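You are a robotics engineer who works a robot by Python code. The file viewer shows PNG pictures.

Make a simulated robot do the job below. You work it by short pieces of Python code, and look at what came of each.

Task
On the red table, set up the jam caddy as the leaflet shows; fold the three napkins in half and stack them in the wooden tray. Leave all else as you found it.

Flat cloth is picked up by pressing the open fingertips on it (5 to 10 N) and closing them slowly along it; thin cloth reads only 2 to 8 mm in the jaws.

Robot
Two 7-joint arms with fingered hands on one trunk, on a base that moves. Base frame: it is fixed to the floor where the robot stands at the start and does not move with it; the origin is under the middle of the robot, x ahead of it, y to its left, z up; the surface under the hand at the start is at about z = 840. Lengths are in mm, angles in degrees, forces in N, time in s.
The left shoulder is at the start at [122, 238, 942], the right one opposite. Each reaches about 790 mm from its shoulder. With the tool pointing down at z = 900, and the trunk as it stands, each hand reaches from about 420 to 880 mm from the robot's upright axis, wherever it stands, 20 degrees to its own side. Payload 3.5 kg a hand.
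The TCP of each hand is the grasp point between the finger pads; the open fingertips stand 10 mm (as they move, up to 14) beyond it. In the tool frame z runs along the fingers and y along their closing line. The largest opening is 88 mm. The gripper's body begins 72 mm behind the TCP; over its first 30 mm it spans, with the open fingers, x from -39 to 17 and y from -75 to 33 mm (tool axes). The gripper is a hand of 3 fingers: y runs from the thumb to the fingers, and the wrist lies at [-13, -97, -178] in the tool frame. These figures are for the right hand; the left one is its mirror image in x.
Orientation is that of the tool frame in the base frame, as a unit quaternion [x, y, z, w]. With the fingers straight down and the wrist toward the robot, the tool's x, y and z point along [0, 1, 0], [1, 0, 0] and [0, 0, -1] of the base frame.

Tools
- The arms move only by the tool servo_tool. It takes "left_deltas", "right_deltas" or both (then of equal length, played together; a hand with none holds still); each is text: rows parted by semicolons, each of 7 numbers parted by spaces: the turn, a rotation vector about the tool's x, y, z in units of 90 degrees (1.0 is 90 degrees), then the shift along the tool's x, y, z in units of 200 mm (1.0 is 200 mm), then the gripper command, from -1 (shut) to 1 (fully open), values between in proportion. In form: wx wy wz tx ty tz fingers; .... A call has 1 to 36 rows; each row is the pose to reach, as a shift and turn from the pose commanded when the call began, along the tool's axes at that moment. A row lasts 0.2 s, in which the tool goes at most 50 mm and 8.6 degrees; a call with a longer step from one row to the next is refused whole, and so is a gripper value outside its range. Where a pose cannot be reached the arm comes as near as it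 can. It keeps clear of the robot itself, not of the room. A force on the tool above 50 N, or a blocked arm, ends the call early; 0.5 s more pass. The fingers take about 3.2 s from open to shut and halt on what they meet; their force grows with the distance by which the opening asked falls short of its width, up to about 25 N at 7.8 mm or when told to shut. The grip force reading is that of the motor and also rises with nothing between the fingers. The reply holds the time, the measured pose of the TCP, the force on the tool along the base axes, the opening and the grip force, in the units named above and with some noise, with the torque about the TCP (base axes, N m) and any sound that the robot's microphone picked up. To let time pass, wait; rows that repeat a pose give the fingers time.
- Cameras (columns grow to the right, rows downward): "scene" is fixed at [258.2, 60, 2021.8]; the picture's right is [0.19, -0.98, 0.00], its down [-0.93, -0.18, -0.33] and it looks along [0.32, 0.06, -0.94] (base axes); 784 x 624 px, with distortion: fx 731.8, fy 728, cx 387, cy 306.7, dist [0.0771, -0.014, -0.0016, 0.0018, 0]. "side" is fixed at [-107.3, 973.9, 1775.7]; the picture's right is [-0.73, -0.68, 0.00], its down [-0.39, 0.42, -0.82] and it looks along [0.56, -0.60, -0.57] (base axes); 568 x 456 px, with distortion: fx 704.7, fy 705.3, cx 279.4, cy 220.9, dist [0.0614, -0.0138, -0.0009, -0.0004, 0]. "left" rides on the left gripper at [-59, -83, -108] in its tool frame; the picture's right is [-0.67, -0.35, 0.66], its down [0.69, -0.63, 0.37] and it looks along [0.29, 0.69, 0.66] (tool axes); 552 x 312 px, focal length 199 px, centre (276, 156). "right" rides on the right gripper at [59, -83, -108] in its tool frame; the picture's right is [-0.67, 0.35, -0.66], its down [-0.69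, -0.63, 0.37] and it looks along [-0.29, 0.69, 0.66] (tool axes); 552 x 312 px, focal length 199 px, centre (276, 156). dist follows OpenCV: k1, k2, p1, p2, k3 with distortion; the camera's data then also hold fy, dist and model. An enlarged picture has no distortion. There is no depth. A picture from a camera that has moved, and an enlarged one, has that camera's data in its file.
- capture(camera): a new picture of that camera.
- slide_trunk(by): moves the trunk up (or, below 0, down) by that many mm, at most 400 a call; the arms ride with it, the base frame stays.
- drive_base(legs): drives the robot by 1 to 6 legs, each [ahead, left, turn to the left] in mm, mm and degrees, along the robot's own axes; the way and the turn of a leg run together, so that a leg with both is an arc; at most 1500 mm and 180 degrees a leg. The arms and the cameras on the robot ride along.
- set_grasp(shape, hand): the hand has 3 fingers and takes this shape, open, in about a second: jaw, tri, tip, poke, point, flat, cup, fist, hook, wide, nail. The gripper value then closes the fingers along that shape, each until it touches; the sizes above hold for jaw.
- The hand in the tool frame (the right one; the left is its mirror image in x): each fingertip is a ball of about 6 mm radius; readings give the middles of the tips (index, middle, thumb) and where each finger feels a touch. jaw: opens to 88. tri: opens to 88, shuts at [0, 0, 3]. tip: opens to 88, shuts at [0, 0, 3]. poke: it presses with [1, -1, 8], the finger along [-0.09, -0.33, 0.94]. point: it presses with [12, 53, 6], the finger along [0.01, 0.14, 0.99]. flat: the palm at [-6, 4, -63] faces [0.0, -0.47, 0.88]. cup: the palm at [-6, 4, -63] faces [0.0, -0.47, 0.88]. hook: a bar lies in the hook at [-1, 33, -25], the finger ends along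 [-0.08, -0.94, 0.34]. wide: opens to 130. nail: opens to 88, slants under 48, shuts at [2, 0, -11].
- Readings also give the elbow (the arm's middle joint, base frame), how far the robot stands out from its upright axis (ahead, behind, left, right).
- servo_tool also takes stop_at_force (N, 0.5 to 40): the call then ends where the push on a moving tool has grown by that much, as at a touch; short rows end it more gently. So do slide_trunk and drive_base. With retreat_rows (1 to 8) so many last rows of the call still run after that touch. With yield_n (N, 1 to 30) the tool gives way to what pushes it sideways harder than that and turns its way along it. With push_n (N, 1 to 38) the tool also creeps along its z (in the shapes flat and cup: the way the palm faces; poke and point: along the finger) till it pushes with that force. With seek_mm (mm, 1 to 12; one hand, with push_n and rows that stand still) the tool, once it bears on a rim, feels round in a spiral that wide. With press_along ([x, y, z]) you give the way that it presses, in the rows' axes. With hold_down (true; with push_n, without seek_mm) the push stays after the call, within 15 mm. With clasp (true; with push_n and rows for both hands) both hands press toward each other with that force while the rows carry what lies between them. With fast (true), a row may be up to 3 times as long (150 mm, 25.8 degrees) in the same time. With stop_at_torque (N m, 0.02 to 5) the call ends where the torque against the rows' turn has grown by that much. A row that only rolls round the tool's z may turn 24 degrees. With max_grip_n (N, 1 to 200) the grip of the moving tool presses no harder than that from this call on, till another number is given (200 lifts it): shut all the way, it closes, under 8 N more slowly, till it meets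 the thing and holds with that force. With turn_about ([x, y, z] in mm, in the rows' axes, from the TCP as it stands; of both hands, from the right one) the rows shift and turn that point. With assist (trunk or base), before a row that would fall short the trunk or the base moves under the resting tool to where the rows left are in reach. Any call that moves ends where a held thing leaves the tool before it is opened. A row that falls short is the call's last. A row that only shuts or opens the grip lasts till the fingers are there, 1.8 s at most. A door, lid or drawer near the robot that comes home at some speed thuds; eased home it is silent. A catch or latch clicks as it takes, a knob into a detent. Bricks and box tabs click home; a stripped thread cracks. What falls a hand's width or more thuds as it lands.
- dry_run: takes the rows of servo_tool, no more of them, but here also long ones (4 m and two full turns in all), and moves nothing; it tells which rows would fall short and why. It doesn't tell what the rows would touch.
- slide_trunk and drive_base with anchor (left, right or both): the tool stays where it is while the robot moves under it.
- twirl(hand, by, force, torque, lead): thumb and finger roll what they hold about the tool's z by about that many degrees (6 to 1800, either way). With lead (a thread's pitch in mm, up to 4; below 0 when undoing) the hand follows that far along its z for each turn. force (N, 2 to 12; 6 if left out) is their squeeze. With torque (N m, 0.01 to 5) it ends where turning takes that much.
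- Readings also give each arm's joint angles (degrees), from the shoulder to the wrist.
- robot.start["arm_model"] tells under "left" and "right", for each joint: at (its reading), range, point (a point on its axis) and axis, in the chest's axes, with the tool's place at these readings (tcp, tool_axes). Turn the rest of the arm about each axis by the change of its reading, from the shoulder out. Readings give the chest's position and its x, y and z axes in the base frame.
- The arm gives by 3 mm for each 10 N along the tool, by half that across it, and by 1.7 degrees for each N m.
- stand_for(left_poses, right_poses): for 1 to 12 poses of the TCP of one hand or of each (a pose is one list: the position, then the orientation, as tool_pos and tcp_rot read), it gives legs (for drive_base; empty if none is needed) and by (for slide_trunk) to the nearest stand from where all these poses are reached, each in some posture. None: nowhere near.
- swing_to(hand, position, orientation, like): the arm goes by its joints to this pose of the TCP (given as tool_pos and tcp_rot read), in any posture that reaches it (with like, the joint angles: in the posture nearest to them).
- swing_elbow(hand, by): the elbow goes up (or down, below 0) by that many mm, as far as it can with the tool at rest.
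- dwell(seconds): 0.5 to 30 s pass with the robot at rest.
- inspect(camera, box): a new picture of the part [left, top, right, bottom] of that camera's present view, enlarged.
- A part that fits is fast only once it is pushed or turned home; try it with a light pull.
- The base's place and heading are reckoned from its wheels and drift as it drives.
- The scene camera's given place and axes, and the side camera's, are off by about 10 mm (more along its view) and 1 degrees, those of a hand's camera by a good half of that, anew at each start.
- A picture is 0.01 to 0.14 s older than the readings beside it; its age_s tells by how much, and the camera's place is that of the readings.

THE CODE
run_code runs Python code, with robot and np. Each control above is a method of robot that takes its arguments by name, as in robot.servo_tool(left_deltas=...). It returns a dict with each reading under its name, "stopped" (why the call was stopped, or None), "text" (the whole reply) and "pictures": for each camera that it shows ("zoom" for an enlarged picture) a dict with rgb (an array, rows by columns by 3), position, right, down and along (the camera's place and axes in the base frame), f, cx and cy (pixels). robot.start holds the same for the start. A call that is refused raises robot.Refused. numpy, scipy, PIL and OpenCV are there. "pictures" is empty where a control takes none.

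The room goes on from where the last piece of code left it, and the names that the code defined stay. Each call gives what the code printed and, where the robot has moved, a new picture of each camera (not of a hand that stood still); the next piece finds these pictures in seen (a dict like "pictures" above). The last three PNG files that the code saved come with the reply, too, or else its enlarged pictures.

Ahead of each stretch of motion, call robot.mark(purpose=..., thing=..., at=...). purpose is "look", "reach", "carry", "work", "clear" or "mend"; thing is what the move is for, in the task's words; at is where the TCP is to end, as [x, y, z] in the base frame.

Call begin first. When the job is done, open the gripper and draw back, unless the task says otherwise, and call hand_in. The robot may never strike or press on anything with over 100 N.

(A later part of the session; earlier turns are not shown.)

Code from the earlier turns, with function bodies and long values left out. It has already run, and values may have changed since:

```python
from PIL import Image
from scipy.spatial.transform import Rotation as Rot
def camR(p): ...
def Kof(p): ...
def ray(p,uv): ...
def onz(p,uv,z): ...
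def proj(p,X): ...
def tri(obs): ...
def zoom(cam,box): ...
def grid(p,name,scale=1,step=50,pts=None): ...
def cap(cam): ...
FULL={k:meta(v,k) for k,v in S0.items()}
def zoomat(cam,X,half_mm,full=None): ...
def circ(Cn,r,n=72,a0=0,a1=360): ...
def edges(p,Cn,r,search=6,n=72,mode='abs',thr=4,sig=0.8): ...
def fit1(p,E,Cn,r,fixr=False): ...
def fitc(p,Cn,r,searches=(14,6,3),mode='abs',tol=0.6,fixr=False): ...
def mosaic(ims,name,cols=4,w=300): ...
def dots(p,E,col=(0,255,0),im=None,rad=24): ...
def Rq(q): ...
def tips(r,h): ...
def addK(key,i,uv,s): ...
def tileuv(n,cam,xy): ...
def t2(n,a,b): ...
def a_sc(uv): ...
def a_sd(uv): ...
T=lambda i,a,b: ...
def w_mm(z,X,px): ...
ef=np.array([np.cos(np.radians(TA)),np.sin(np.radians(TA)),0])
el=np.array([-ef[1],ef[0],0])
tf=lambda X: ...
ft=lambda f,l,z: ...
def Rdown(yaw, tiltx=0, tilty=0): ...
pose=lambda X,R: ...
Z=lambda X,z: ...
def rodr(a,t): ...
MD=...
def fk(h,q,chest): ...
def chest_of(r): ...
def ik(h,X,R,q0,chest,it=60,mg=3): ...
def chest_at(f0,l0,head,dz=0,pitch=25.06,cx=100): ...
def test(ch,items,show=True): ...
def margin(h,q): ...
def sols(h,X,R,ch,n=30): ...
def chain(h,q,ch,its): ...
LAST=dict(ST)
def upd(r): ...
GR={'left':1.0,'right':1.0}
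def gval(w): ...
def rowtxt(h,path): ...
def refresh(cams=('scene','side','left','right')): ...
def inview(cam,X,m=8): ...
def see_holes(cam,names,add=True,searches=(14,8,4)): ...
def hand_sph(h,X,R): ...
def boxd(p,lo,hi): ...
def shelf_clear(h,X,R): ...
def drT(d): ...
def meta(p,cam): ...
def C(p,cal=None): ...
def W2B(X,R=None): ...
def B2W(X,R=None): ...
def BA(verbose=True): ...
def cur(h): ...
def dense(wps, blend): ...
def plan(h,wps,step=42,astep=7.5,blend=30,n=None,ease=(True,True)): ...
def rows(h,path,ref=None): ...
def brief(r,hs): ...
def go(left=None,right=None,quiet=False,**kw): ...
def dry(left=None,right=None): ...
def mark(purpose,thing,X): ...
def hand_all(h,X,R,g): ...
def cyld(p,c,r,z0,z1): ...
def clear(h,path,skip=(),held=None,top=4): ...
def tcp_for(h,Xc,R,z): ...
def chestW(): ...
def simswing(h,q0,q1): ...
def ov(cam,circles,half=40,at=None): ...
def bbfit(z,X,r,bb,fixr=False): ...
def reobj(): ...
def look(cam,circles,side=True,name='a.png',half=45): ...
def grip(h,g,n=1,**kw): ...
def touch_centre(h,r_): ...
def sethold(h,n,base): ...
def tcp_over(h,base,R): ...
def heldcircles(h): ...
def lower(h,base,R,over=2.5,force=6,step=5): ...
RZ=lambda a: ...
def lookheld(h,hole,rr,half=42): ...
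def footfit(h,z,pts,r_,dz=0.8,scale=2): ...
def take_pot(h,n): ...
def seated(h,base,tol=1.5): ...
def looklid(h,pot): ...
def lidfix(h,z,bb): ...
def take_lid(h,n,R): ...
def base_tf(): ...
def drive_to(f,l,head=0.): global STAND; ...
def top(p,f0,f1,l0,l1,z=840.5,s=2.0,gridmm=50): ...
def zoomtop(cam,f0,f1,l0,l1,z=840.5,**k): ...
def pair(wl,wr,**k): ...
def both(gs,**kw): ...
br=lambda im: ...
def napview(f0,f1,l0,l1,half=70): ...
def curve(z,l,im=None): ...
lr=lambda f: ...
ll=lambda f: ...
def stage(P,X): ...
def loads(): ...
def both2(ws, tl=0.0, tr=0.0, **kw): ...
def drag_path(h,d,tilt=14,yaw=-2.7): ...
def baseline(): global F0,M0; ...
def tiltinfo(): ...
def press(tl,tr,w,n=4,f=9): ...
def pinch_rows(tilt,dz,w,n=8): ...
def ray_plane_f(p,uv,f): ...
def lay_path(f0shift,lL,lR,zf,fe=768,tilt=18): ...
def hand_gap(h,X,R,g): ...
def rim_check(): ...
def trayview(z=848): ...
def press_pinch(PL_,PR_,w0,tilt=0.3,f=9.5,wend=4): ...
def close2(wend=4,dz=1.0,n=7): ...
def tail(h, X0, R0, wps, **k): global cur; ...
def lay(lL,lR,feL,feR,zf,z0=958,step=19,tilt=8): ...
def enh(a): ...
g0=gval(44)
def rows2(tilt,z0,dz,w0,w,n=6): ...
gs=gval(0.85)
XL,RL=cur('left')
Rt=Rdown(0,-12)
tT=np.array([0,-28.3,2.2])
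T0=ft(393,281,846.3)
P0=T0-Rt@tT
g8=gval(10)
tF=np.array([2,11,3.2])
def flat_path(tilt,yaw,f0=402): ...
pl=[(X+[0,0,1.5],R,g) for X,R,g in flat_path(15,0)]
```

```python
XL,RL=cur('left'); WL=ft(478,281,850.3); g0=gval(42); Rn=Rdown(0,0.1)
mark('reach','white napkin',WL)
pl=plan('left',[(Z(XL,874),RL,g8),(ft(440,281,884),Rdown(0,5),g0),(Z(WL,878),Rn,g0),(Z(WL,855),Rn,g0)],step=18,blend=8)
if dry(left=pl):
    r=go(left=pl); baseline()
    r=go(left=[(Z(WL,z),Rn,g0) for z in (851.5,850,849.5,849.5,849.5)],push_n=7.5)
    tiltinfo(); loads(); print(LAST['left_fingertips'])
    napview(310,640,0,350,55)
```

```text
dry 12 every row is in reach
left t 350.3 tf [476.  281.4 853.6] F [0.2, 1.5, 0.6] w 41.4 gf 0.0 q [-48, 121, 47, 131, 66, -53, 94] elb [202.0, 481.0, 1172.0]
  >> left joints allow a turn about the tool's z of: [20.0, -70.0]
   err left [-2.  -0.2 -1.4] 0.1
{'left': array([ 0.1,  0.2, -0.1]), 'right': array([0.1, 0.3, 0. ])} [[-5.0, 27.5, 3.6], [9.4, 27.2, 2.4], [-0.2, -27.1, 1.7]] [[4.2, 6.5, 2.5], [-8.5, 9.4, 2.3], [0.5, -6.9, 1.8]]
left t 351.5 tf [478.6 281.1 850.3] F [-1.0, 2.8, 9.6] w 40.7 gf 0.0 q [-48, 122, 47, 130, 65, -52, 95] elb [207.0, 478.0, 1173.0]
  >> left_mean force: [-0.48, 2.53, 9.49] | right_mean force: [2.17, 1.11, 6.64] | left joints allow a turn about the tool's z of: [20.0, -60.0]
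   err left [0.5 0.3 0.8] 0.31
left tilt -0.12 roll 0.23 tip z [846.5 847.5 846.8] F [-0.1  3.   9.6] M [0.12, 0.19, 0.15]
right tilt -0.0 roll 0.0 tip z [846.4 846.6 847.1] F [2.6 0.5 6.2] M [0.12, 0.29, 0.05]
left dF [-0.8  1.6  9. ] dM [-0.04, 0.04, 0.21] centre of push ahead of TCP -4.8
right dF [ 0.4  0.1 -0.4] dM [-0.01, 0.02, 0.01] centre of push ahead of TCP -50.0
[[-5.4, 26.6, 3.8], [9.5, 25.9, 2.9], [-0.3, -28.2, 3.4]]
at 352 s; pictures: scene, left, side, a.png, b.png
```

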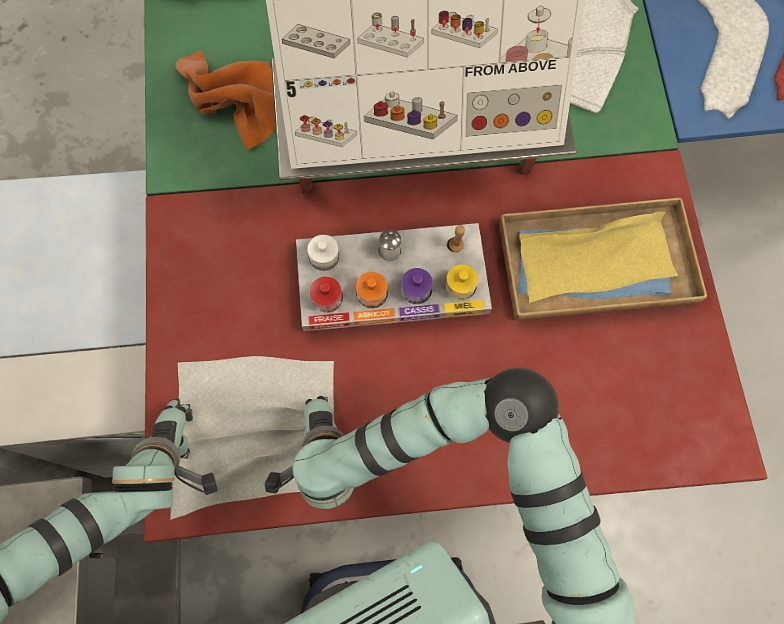

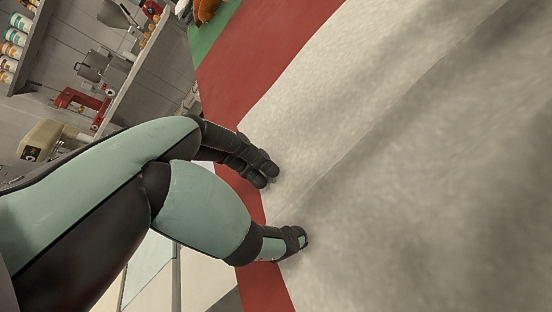

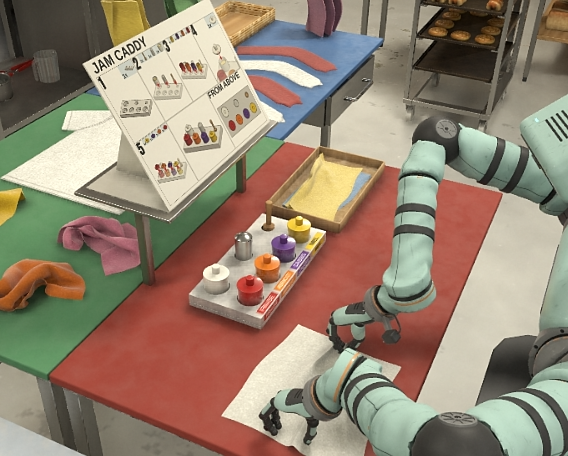

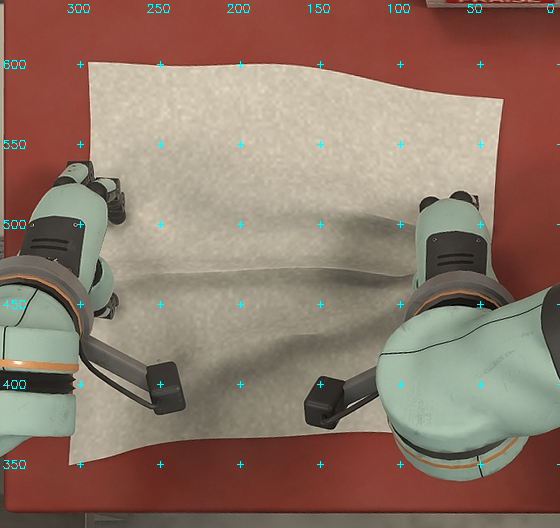

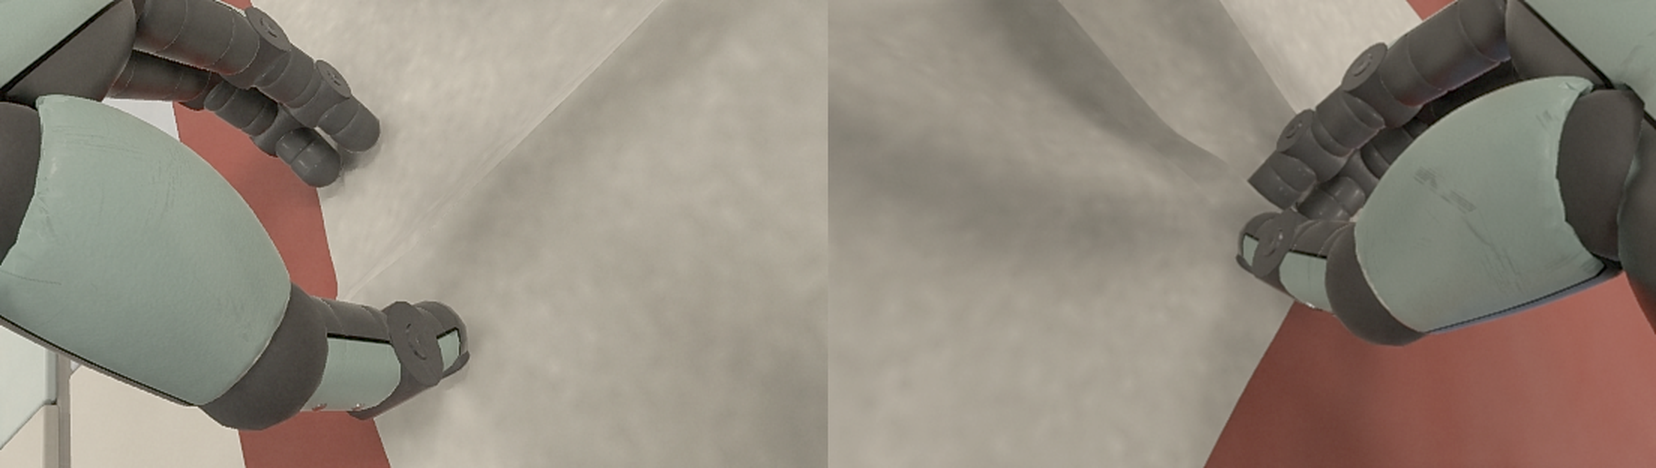

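```python
mark('work','white napkin',WL)
r=upd(robot.servo_tool(left_deltas=pinch_rows(0.1,0.1,18,6))); GR['left']=gval(18)
brief(r,['left','right']); tiltinfo(); loads(); print(LAST['left_fingertips'])
napview(310,640,0,350,55)
```

```text
left t 354.4 tf [478.5 280.8 850.1] F [0.3, 2.7, 3.5] w 22.3 gf 0.0 q [-48, 122, 47, 130, 66, -52, 94] elb [207.0, 478.0, 1173.0]
right t 354.4 tf [471.1  66.4 849.2] F [0.0, 1.8, 1.1] w 6.8 gf 8.0 q [125, 21, -101, 108, -139, 88, -85] elb [410.0, -189.0, 1172.0]
STOPPED stopped in row 6 (left hand): the held thing left the tool; the commanded pose is now the measured one
  >> left_mean force: [2.77, 1.38, 6.27] | right_mean force: [1.53, 1.77, 4.72] | left joints allow a turn about the tool's z of: [20.0, -60.0] | stopped in row 6 (left hand): the held thing left the tool; the commanded pose is now the measured one
left tilt 0.39 roll 0.14 tip z [847.1 847.2 846.9] F [1.1 2.5 3.5] M [-0.07, 0.25, -0.03]
right tilt 0.09 roll -0.07 tip z [846.7 846.9 847.4] F [0.5 1.7 1.1] M [-0.04, 0.19, -0.1]
left dF [0.4 1.1 2.9] dM [-0.23, 0.1, 0.03] centre of push ahead of TCP -35.2
right dF [-1.6  1.3 -5.5] dM [-0.17, -0.07, -0.14] centre of push ahead of TCP 147.1
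[[-4.5, 17.5, 2.9], [9.2, 17.1, 2.8], [0.1, -15.7, 3.3]]
at 355 s; pictures: scene, left, side, a.png, b.png
```

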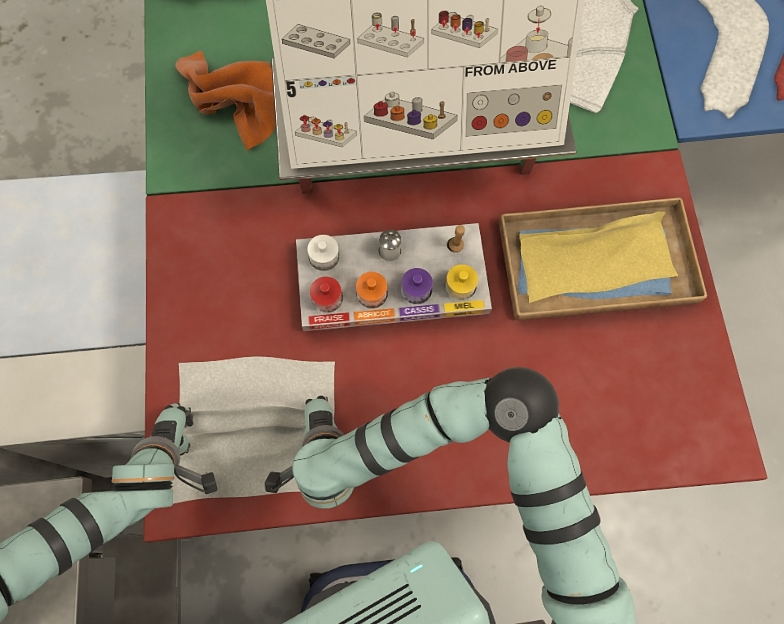

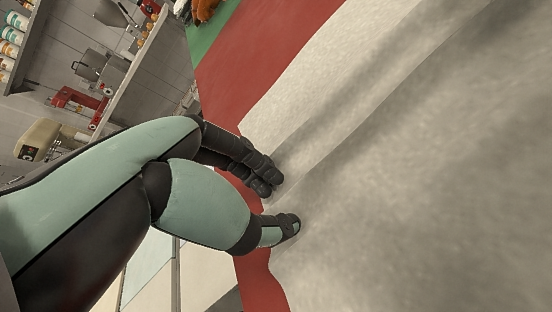

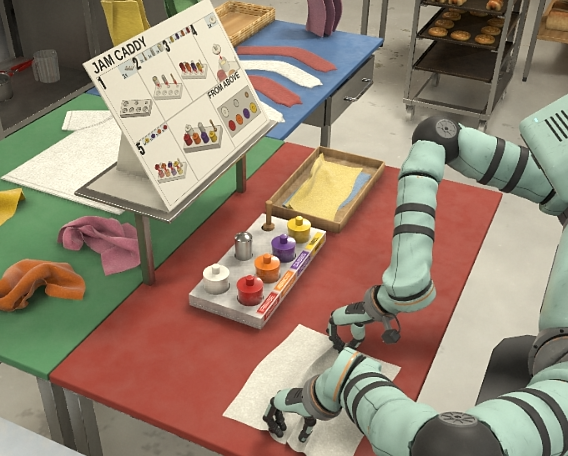

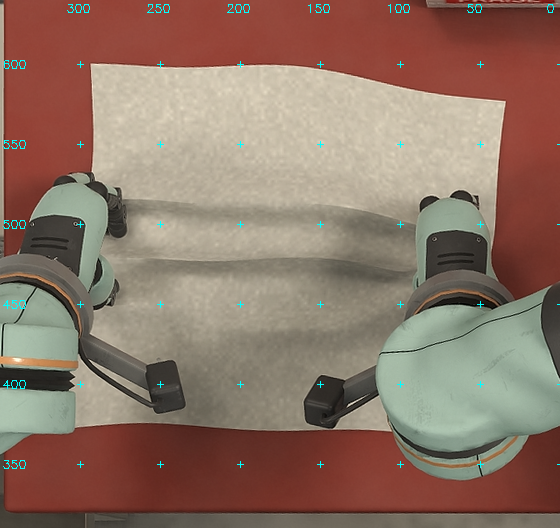

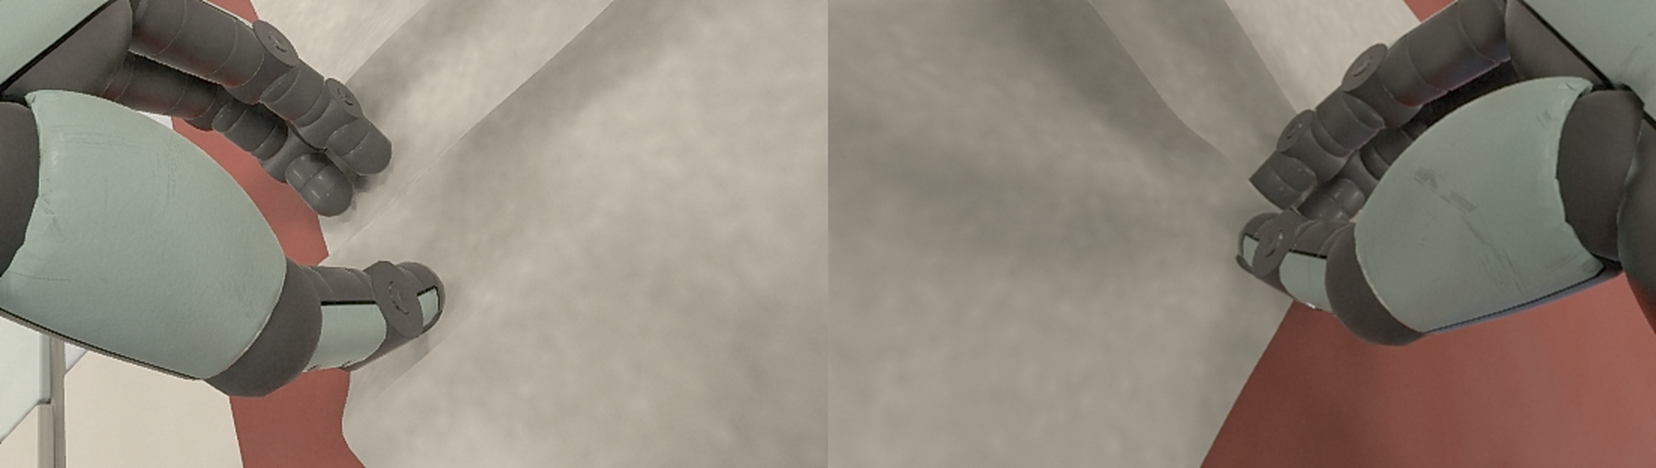

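```python
t='0 0 0 0 0 %.5f %.3f; '%(1.0/200,gval(22))+'; '.join('0 0 0 0 0 %.5f %.3f'%((1.0+0.8*(i+1)/4)/200,gval(4)) for i in range(4))
r=upd(robot.servo_tool(left_deltas=t,max_grip_n=8)); GR['left']=gval(4)
brief(r,['left','right']); tiltinfo(); print(LAST['left_fingertips'])
napview(310,640,0,350,45)
```

```text
left t 356.9 tf [479.4 280.5 849.5] F [4.2, 2.3, 6.6] w 6.8 gf 8.0 q [-48, 122, 47, 130, 65, -52, 95] elb [207.0, 477.0, 1173.0]
right t 356.9 tf [471.4  66.2 849.7] F [0.0, 1.6, 2.4] w 3.2 gf 7.9 q [125, 21, -101, 108, -139, 88, -85] elb [410.0, -189.0, 1173.0]
  >> left joints allow a turn about the tool's z of: [20.0, -60.0]
left tilt 0.14 roll 0.18 tip z [847.6 846.1 849.7] F [4.7 1.  6.6] M [0.19, 0.15, 0.13]
right tilt 0.09 roll -0.07 tip z [846.8 847.1 847.9] F [0.5 1.5 2.4] M [-0.05, 0.16, -0.11]
[[-4.6, 9.1, 1.9], [9.1, 5.8, 3.4], [-1.2, -3.1, -0.2]]
at 357 s; pictures: scene, right, left, side, a.png, b.png
```

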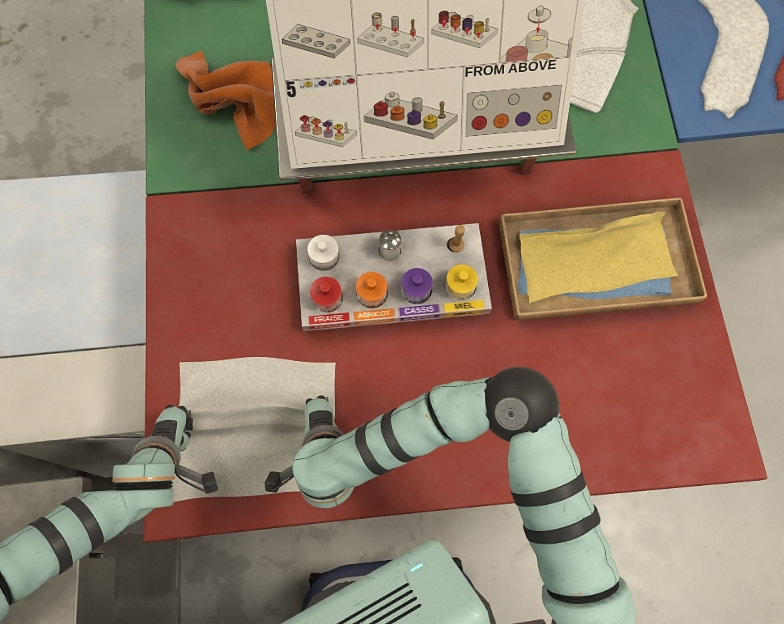

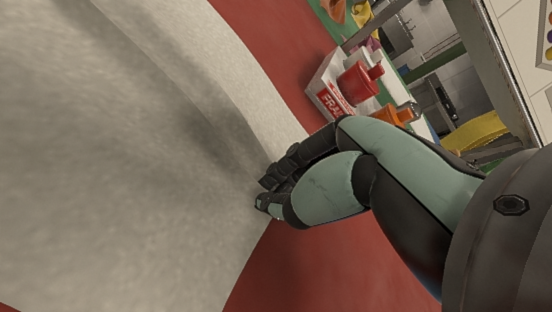

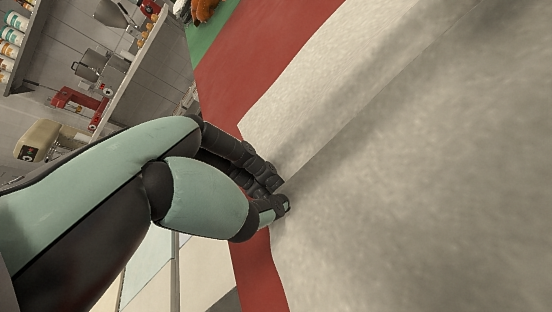

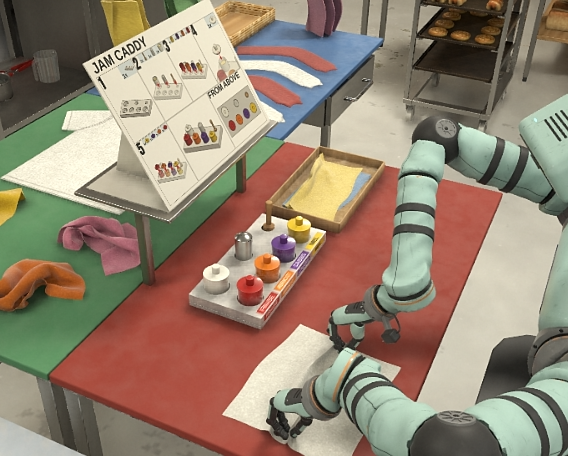

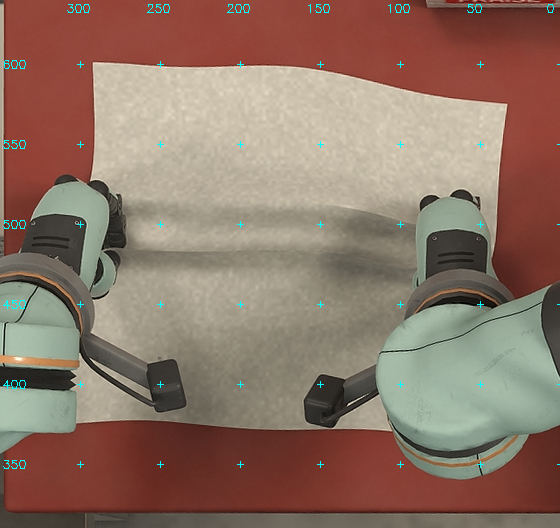

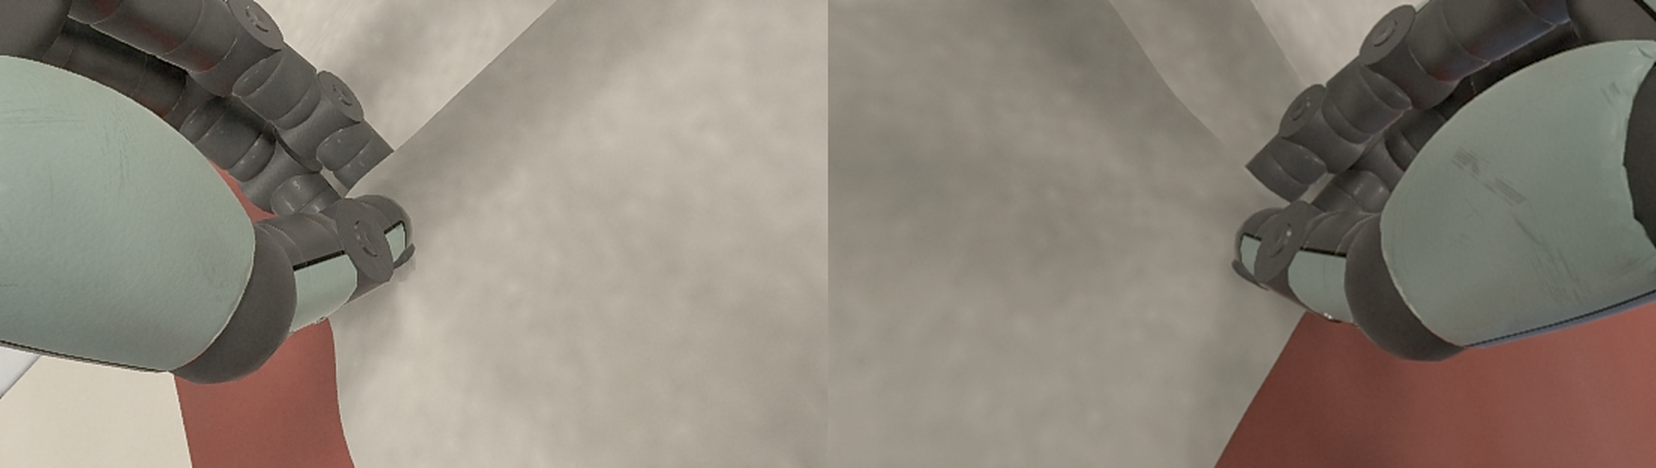

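```python
XL,RL=cur('left'); XR,RR=cur('right'); R0_=Rdown(0,0); gs=gval(0.85)
mark('carry','white napkin',ft(758,-326,868))
pl0=[(Z(XL,z),RL,gs) for z in (851.5,855,863,875,890)]; pr0=[(Z(XR,z),RR,gs) for z in (850,853,861,873,888)]
r=go(left=pl0,right=pr0,max_grip_n=8)
print(LAST['left_fingertips'],LAST['right_fingertips'])
ok=min(LAST['left_gripper_force'],LAST['right_gripper_force'])>3 and not r['stopped']
if ok:
    wl=[(ft(478,280,950),R0_),(ft(480,262,995),R0_),(ft(490,88,1003),R0_)]; wr=[(ft(475,66,950),R0_),(ft(480,48,995),R0_),(ft(490,-126,1003),R0_)]
    pl,pr=pair(wl,wr,step=22)
    if dry(pl,pr): r=go(left=pl,right=pr)
refresh()
XL=cur('left')[0]; XR=cur('right')[0]
zsc=zoomat('scene',(XL+XR)/2-[0,0,70],130); Image.fromarray(br(zsc['rgb'])).save('a.png')
Image.fromarray(br(np.hstack([FULL['left']['rgb'],FULL['right']['rgb']]))).resize((1656,468),Image.LANCZOS).save('b.png')
```

```text
left t 358.3 tf [477.8 281.4 888.1] F [1.0, 0.6, -2.3] w 6.1 gf 7.4 q [-41, 118, 48, 131, 78, -57, 87] elb [187.0, 485.0, 1174.0]
right t 358.3 tf [471.1  66.2 886.7] F [1.1, 0.9, -0.1] w 2.5 gf 8.2 q [129, 24, -98, 109, -135, 89, -88] elb [403.0, -197.0, 1197.0]
  >> left joints allow a turn about the tool's z of: [30.0, -70.0] | right joints allow a turn about the tool's z of: [50.0, -70.0]
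   err left [-1.8  0.4 -1.9] 0.3
   err right [-0.3 -0.1 -1.3] 0.0
[[-5.4, 9.2, 3.0], [9.1, 5.8, 3.4], [-1.3, -4.0, 0.1]] [[5.6, 4.7, 3.0], [-10.8, 7.0, 2.0], [0.2, -6.4, 1.8]]
dry 16 left hand would fall short: row 15, 16 (row 15: joint 2 at its end (1 is at the shoulder); short by 7.0 mm and 0.0 degrees; the last pose is in reach with the trunk moved by -50.0 mm; with assist the robot looks for a place from which the rows are in reach)
at 359 s; pictures: scene, right, left, side, a.png, b.png
```

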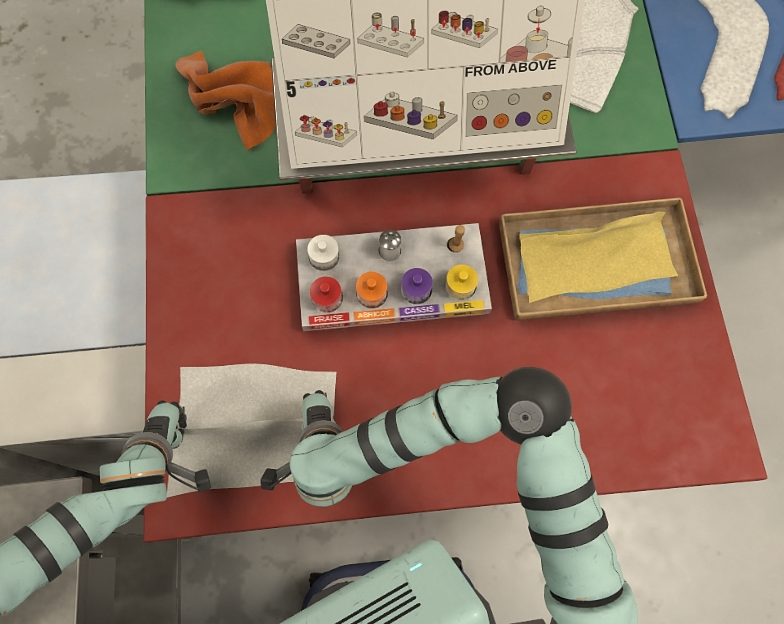

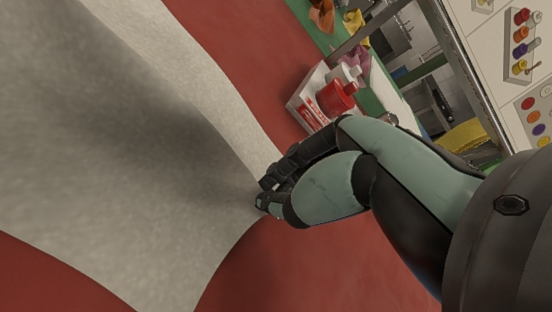

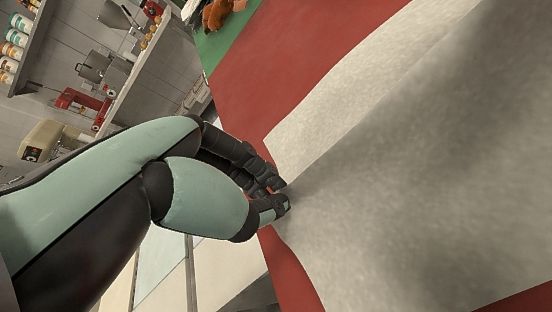

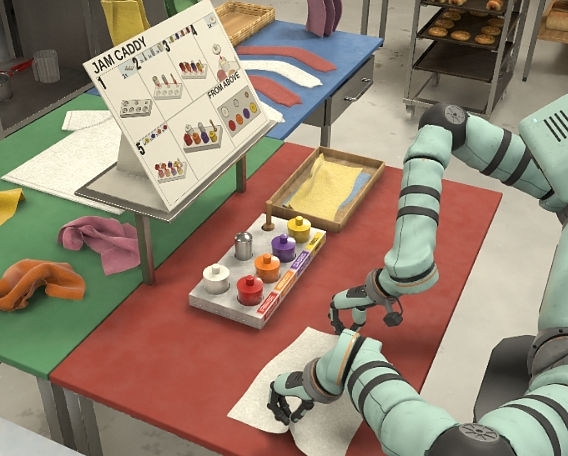

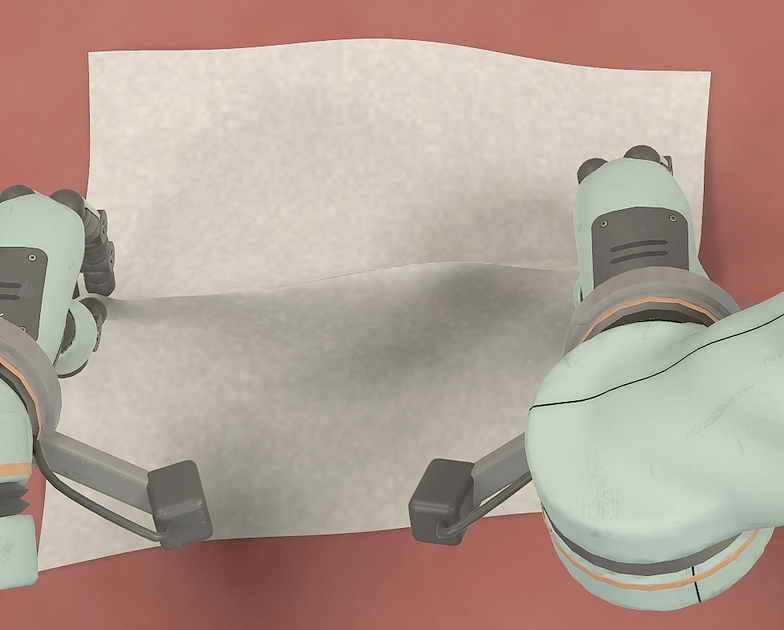

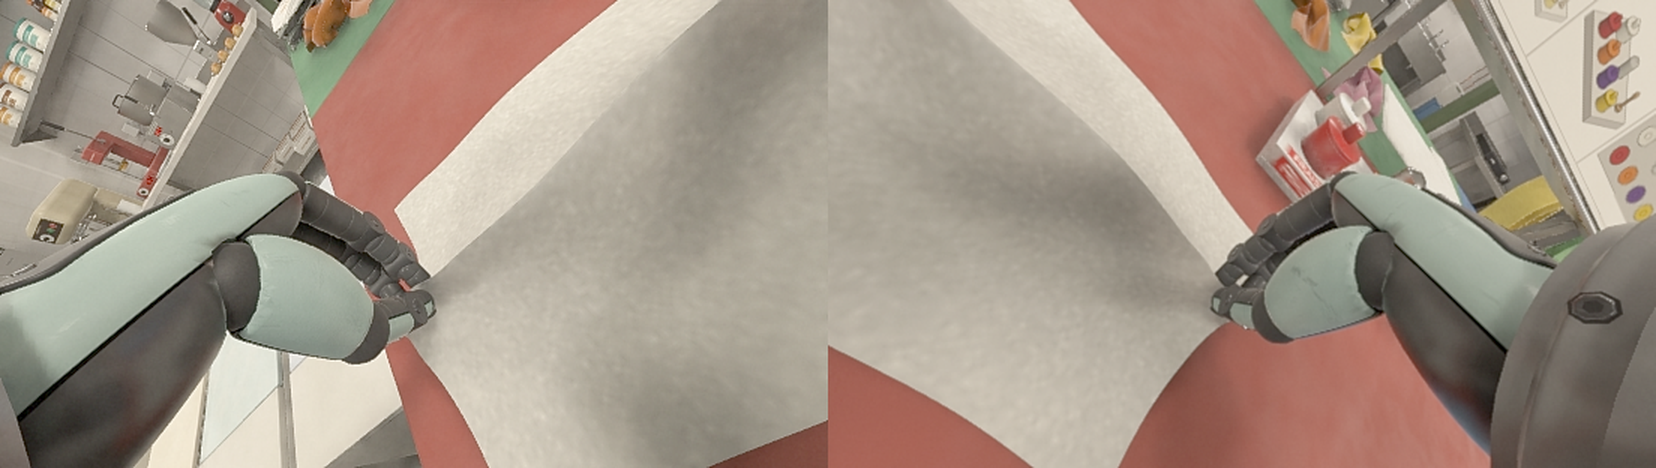

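```python
print(MD['left']['rng'])
(fb,lb),_=base_tf(); print(fb,lb)
def full_path(relL,f0):
    lL=lb+relL; lR=lL-214.5; df=fb-f0
    pts=[(578,962,4),(640,946,7),(692,915,8),(731,887,8),(758,868,8)]
    wl=[(ft(478,280,950),R0_),(ft(480,262,995),R0_),(ft(490,lL,1003),R0_)]+[(ft(f+df,lL,z),Rdown(0,t)) for f,z,t in pts]
    wr=[(ft(475,66,950),R0_),(ft(480,48,995),R0_),(ft(490,lR,1003),R0_)]+[(ft(f+df,lR,z),Rdown(0,t)) for f,z,t in pts]
    return pair(wl,wr,step=30)
for relL in (130,160,200):
    for f0 in (40,70):
        print(relL,f0); dry(*full_path(relL,f0))
```

```text
[[ -66.  170.]
 [ -23.  147.]
 [-147.  147.]
 [   2.  144.]
 [-164.  164.]
 [-164.  164.]
 [-172.  172.]]
24.092427170939484 -22.452078550652008
130 40
dry 21 left hand would fall short: row 11, 12, 13, 14, 15, 16, 17, 18, 19, 20, 21 (row 11: joint 2 at its end (1 is at the shoulder); short by 19.0 mm and 1.0 degrees; another posture of the arm reaches the last pose; with assist the robot looks for a place from which the rows are in reach)
130 70
dry 20 left hand would fall short: row 11, 12, 13, 14, 15, 16, 17, 18, 19, 20 (row 11: joint 2 at its end (1 is at the shoulder); short by 20.0 mm and 1.0 degrees; another posture of the arm reaches the last pose; with assist the robot looks for a place from which the rows are in reach)
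160 40
dry 20 left hand would fall short: row 12, 13, 14, 15, 16, 17, 18, 19, 20 (row 12: joint 1, 2 at its end (1 is at the shoulder); short by 30.0 mm and 1.0 degrees; another posture of the arm reaches the last pose; with assist the robot looks for a place from which the rows are in reach)
160 70
dry 19 left hand would fall short: row 11, 12, 13, 14, 15, 16, 17, 18, 19 (row 11: joint 2 at its end (1 is at the shoulder); short by 4.0 mm and 0.0 degrees; another posture of the arm reaches the last pose; with assist the robot looks for a place from which the rows are in reach)
200 40
dry 19 left hand would fall short: row 12, 13, 14, 15, 16, 17, 18, 19 (row 12: joint 1, 2 at its end (1 is at the shoulder); short by 19.0 mm and 1.0 degrees; another posture of the arm reaches the last pose; with assist the robot looks for a place from which the rows are in reach)
200 70
dry 18 left hand would fall short: row 12, 13, 14, 15, 16, 17, 18 (row 12: joint 1, 2 at its end (1 is at the shoulder); short by 20.0 mm and 1.0 degrees; another posture of the arm reaches the last pose; with assist the robot looks for a place from which the rows are in reach)
at 360 s; pictures: scene, side
```

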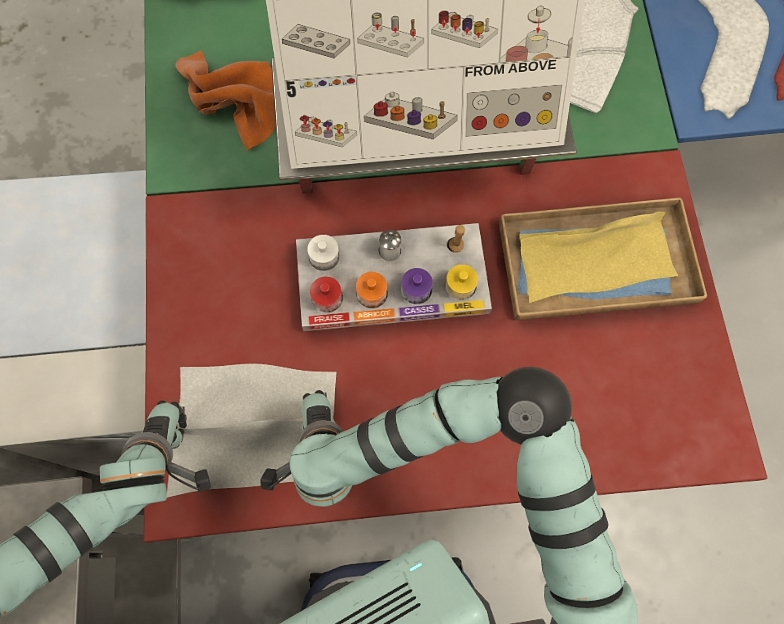

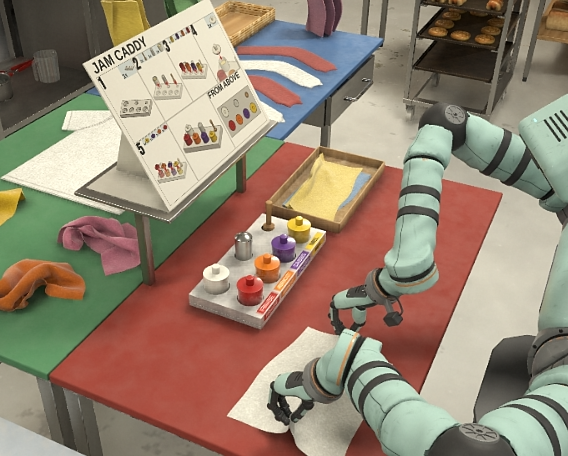

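```python
chest=(np.array(LAST['chest position'],float),np.array(LAST['chest axes'],float).T)
q0=np.array(LAST['left_joint angles'],float)
p,Rc,P,A=fk('left',q0,chest); print('fk err',p-np.array(LAST['left_tool_pos']),P[3],LAST['left_elbow'])
def selfmotion(q,sgn,n=400):
    X0,R0,_,_=fk('left',q,chest); out=[]; prev=None; q=q.copy(); rng=MD['left']['rng']
    for k in range(n):
        p,Rc,P,A=fk('left',q,chest); e=np.r_[(X0-p)/300,Rot.from_matrix(R0@Rc.T).as_rotvec()]
        J=np.vstack([np.cross(A,p-P).T/300,A.T]); v=np.linalg.svd(J)[2][-1]
        if prev is None:
            dz=fk('left',q+v*0.5,chest)[2][3][2]-P[3][2]; v=v*np.sign(dz)*sgn
        elif v@prev<0: v=-v
        prev=v; q=q+np.degrees(np.linalg.pinv(J)@e)+v*1.0
        if k%20==0: out.append((np.round(q).astype(int).tolist(),np.round(tf(B2W(P[3])[0])).tolist()))
        if (q<rng[:,0]).any() or (q>rng[:,1]).any(): out.append(('limit',np.round(q).tolist())); break
    return out
for o in selfmotion(q0,-1,300): print(o)
```

```text
fk err [-3.1 -2.3  3. ] [  35.2  519.3 1173.6] [36.0, 519.0, 1174.0]
([-42, 118, 49, 131, 78, -57, 87], [188.0, 481.0, 1174.0])
([-56, 117, 63, 131, 78, -60, 86], [186.0, 484.0, 1164.0])
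('limit', [-66.0, 117.0, 74.0, 130.0, 78.0, -61.0, 86.0])
at 360 s; pictures: none, as the robot has not moved
```

```python
for o in selfmotion(q0,+1,420): print(o)
for j2 in range(80,147,6):
    q=q0.copy(); q[1]=j2; _,_,P,A=fk('left',q,chest); print(j2,round(np.degrees(np.arccos(abs(A[0]@A[2]))),1),end='; ')
print(tf(P[0]),tf(P[1]),tf(A[0]*100))
```

```text
([-40, 118, 48, 131, 78, -57, 87], [188.0, 481.0, 1174.0])
([-27, 121, 33, 132, 78, -54, 88], [189.0, 474.0, 1187.0])
([-15, 126, 20, 133, 76, -48, 90], [192.0, 460.0, 1210.0])
([-8, 135, 9, 133, 71, -38, 95], [199.0, 432.0, 1245.0])
([-6, 144, 2, 133, 62, -28, 104], [207.0, 396.0, 1276.0])
('limit', [-6.0, 147.0, 1.0, 133.0, 58.0, -25.0, 108.0])
80 27.2; 86 21.2; 92 15.2; 98 9.2; 104 3.2; 110 2.8; 116 8.8; 122 14.8; 128 20.8; 134 26.8; 140 32.8; 146 38.8; [ 102.6  155.2 1055. ] [  90.8  221.2 1062.7] [ -6.8 -95.6 -28.6]
at 360 s; pictures: none, as the robot has not moved
```

```python
def ik_min(h,X,R,q,it=40):
    q=np.array(q,float); rng=MD[h]['rng']
    for k in range(it):
        p,Rc,P,A=fk(h,q,chest); e=np.r_[(X-p)/300,Rot.from_matrix(R@Rc.T).as_rotvec()]
        J=np.vstack([np.cross(A,p-P).T/300,A.T]); dq=np.degrees(J.T@np.linalg.solve(J@J.T+1e-5*np.eye(6),e)); dq*=min(1,5/(np.abs(dq).max()+1e-9))
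        q=np.clip(q+dq,rng[:,0]+1,rng[:,1]-1)
    return q,np.linalg.norm(X-fk(h,q,chest)[0])
def track(h,q,Xs,R):
    for X in Xs: q,e=ik_min(h,*W2B(X,R),q,8)
    return q,e
XL,RL=cur('left')
for f,l in ((478,281),(440,281),(420,281),(405,281),(440,310)):
    Xt=ft(f,l,1003); qa,e=track('left',q0,[XL+(Xt-XL)*a for a in np.linspace(0.05,1,20)],R0_)
    best=None
    for j1 in (30,50,70,90):
        s=qa.copy(); s[2]=qa[2]+(qa[0]-j1); s[0]=j1; s[1]=101
        qb,eb=ik_min('left',*W2B(Xt,R0_),s,80)
        pts=np.array([tf(B2W(fk('left',qa+(qb-qa)*a,chest)[0])[0]) for a in np.linspace(0,1,21)]); dev=pts-pts[0]
        rot=max(np.degrees(Rot.from_matrix(fk('left',qa+(qb-qa)*a,chest)[1]@W2B(Xt,R0_)[1].T).magnitude()) for a in np.linspace(0,1,21))
        print((f,l),np.round(qa).astype(int).tolist(),'->',np.round(qb).astype(int).tolist(),round(eb,1),'dev',np.round(dev.min(0)).tolist(),np.round(dev.max(0)).tolist(),'rot',round(rot,1))
```

```text
(478, 281) [-28, 114, 59, 126, 108, -76, 76] -> [51, 99, -13, 131, 110, -92, 82] 0.0 dev [-6.0, -0.0, -0.0] [0.0, 29.0, 5.0] rot 4.6
(478, 281) [-28, 114, 59, 126, 108, -76, 76] -> [56, 102, -20, 131, 110, -88, 80] 0.0 dev [-4.0, -0.0, -0.0] [0.0, 25.0, 4.0] rot 3.9
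(478, 281) [-28, 114, 59, 126, 108, -76, 76] -> [72, 106, -38, 132, 109, -83, 79] 0.0 dev [-3.0, 0.0, -1.0] [0.0, 23.0, 2.0] rot 3.3
(478, 281) [-28, 114, 59, 126, 108, -76, 76] -> [91, 107, -59, 133, 107, -81, 78] 0.0 dev [-1.0, 0.0, -2.0] [1.0, 24.0, 0.0] rot 3.5
(440, 281) [-27, 107, 62, 133, 110, -83, 80] -> [21, 101, 20, 136, 113, -93, 84] 0.0 dev [-2.0, -0.0, -0.0] [0.0, 8.0, 1.0] rot 1.4
(440, 281) [-27, 107, 62, 133, 110, -83, 80] -> [47, 123, -17, 138, 111, -65, 74] 0.0 dev [-0.0, -24.0, -12.0] [2.0, 0.0, 0.0] rot 5.2
(440, 281) [-27, 107, 62, 133, 110, -83, 80] -> [68, 116, -34, 139, 111, -74, 77] 0.0 dev [-0.0, -13.0, -9.0] [3.0, 0.0, 0.0] rot 3.6
(440, 281) [-27, 107, 62, 133, 110, -83, 80] -> [88, 115, -55, 140, 110, -78, 78] 0.0 dev [-0.0, -9.0, -9.0] [5.0, 0.0, 0.0] rot 3.5
(420, 281) [-27, 104, 65, 137, 112, -86, 81] -> [17, 95, 27, 139, 117, -102, 87] 0.0 dev [-2.0, 0.0, -0.0] [0.0, 8.0, 1.0] rot 1.6
(420, 281) [-27, 104, 65, 137, 112, -86, 81] -> [53, 130, -24, 141, 112, -59, 71] 0.0 dev [-0.0, -40.0, -20.0] [2.0, 0.0, 0.0] rot 9.3
(420, 281) [-27, 104, 65, 137, 112, -86, 81] -> [67, 123, -34, 142, 112, -69, 75] 0.0 dev [0.0, -30.0, -15.0] [4.0, 0.0, 0.0] rot 7.4
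(420, 281) [-27, 104, 65, 137, 112, -86, 81] -> [87, 119, -53, 143, 111, -75, 78] 1.7 dev [0.0, -23.0, -13.0] [7.0, 1.0, 1.0] rot 6.6
(405, 281) [-28, 101, 67, 140, 113, -89, 83] -> [15, 92, 32, 142, 120, -107, 90] 0.0 dev [-3.0, -0.0, -0.0] [0.0, 8.0, 1.0] rot 1.7
(405, 281) [-28, 101, 67, 140, 113, -89, 83] -> [56, 135, -27, 143, 113, -55, 69] 8.6 dev [0.0, -50.0, -23.0] [6.0, 4.0, 5.0] rot 11.8
(405, 281) [-28, 101, 67, 140, 113, -89, 83] -> [65, 129, -33, 143, 113, -63, 72] 11.9 dev [0.0, -42.0, -18.0] [9.0, 6.0, 7.0] rot 10.0
(405, 281) [-28, 101, 67, 140, 113, -89, 83] -> [83, 124, -48, 143, 112, -72, 76] 17.5 dev [0.0, -32.0, -14.0] [14.0, 10.0, 9.0] rot 8.2
(440, 310) [-29, 103, 63, 131, 111, -84, 73] -> [13, 94, 29, 133, 115, -100, 79] 0.0 dev [-3.0, 0.0, -0.0] [0.0, 9.0, 1.0] rot 1.6
(440, 310) [-29, 103, 63, 131, 111, -84, 73] -> [51, 130, -27, 136, 113, -55, 62] 0.0 dev [0.0, -49.0, -22.0] [5.0, 0.0, 0.0] rot 10.1
(440, 310) [-29, 103, 63, 131, 111, -84, 73] -> [66, 124, -39, 136, 111, -65, 66] 0.0 dev [-0.0, -38.0, -17.0] [7.0, 0.0, 0.0] rot 8.4
(440, 310) [-29, 103, 63, 131, 111, -84, 73] -> [87, 120, -57, 137, 110, -71, 69] 0.0 dev [0.0, -31.0, -15.0] [10.0, 0.0, 0.0] rot 7.8
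at 360 s; pictures: none, as the robot has not moved
```

```python
def full_path(fback,relL=105,f0=35,only=None):
    lL=lb+relL; lR=lL-214.5; df=fb-f0
    pts=[(578,962,4),(640,946,7),(692,915,8),(731,887,8),(758,868,8)]
    wl=[(ft(468,281,950),R0_),(ft(fback,281,1003),R0_),(ft(fback+25,200,1003),R0_),(ft(490,lL,1003),R0_)]+[(ft(f+df,lL,z),Rdown(0,t)) for f,z,t in pts]
    wr=[(ft(465,66.5,950),R0_),(ft(fback,66.5,1003),R0_),(ft(fback+25,-14.5,1003),R0_),(ft(490,lR,1003),R0_)]+[(ft(f+df,lR,z),Rdown(0,t)) for f,z,t in pts]
    return pair(wl[:only],wr[:only],step=28,blend=10)
for fback in (440,420,400,385):
    print(fback); dry(*full_path(fback))
```

```text
440
dry 25 left hand would fall short: row 13, 14, 15, 16, 17, 18, 19, 20, 21, 22, 23, 24, 25 (row 13: joint 2 at its end (1 is at the shoulder); short by 20.0 mm and 0.0 degrees; another posture of the arm reaches the last pose; with assist the robot looks for a place from which the rows are in reach)
420
dry 26 left hand would fall short: row 14, 15, 16, 17, 18, 19, 20, 21, 22, 23, 24, 25, 26 (row 14: joint 2 at its end (1 is at the shoulder); short by 25.0 mm and 1.0 degrees; another posture of the arm reaches the last pose; with assist the robot looks for a place from which the rows are in reach)
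400
dry 26 left hand would fall short: row 14, 15, 16, 17, 18, 19, 20, 21, 22, 23, 24, 25, 26 (row 14: joint 2 at its end (1 is at the shoulder); short by 18.0 mm and 0.0 degrees; another posture of the arm reaches the last pose; with assist the robot looks for a place from which the rows are in reach)
385
dry 27 left hand would fall short: row 15, 16, 17, 18, 19, 20, 21, 22, 23, 24, 25, 26, 27 (row 15: joint 2 at its end (1 is at the shoulder); short by 21.0 mm and 0.0 degrees; another posture of the arm reaches the last pose; with assist the robot looks for a place from which the rows are in reach)
at 360 s; pictures: scene, side
```

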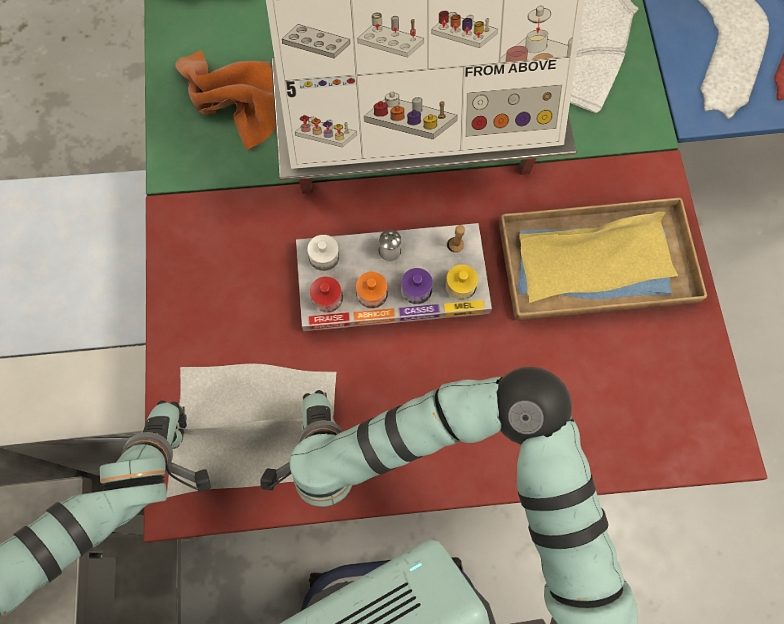

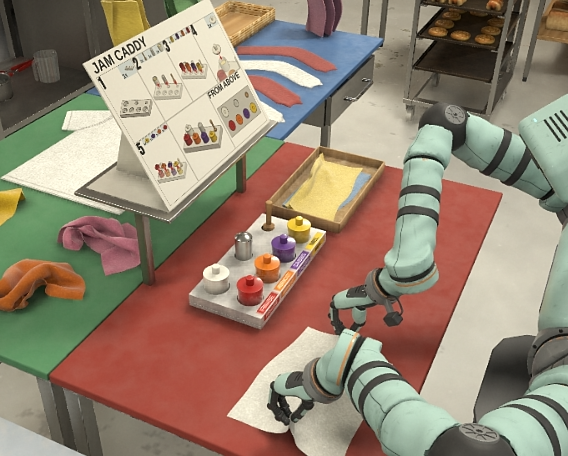

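```python
pl,pr=full_path(412,only=2)
pl,pr=pair([(ft(466,281,955),R0_),(ft(412,281,1003),R0_)],[(ft(464,66.5,955),R0_),(ft(412,66.5,1003),R0_)],step=19,blend=25)
if dry(pl,pr): r=go(left=pl,right=pr)
chest=(np.array(LAST['chest position'],float),np.array(LAST['chest axes'],float).T)
for o in selfmotion(np.array(LAST['left_joint angles'],float),-1,300): print(o)
refresh()
XL=cur('left')[0]; XR=cur('right')[0]
zsc=zoomat('scene',(XL+XR)/2-[0,0,70],130); Image.fromarray(br(zsc['rgb'])).save('a.png')
zsd=zoomat('side',(XL+XR)/2-[0,0,70],150); Image.fromarray(br(zsd['rgb'])).resize((1136,906),Image.LANCZOS).save('c.png')
Image.fromarray(br(np.hstack([FULL['left']['rgb'],FULL['right']['rgb']]))).resize((1656,468),Image.LANCZOS).save('b.png')
```

```text
dry 10 every row is in reach
left t 362.8 tf [ 412.9  280.7 1002.6] F [1.1, 1.2, -2.1] w 6.1 gf 7.8 q [-24, 102, 64, 139, 114, -89, 83] elb [126.0, 513.0, 1138.0]
right t 362.8 tf [ 411.6   65.9 1002.8] F [1.2, 1.1, -0.2] w 2.5 gf 8.1 q [143, 30, -88, 114, -120, 98, -94] elb [359.0, -212.0, 1275.0]
  >> left joints allow a turn about the tool's z of: [80.0, -80.0] | right joints allow a turn about the tool's z of: [70.0, -70.0]
   err left [ 0.9 -0.  -0.4] 0.12
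   err right [-0.2 -0.7 -0.2] 0.25
([-23, 102, 63, 139, 114, -90, 83], [126.0, 507.0, 1137.0])
([-9, 101, 51, 140, 115, -93, 85], [133.0, 510.0, 1125.0])
([6, 98, 39, 140, 117, -99, 87], [143.0, 513.0, 1108.0])
([19, 92, 29, 141, 120, -108, 91], [160.0, 514.0, 1081.0])
([29, 85, 23, 142, 125, -120, 97], [184.0, 511.0, 1047.0])
([35, 77, 21, 142, 131, -134, 104], [209.0, 501.0, 1015.0])
([39, 71, 21, 142, 139, -148, 114], [229.0, 489.0, 990.0])
([41, 67, 21, 143, 149, -161, 124], [244.0, 478.0, 975.0])
('limit', [42.0, 66.0, 21.0, 143.0, 152.0, -164.0, 127.0])
at 363 s; pictures: scene, right, left, side, a.png, c.png, b.png
```

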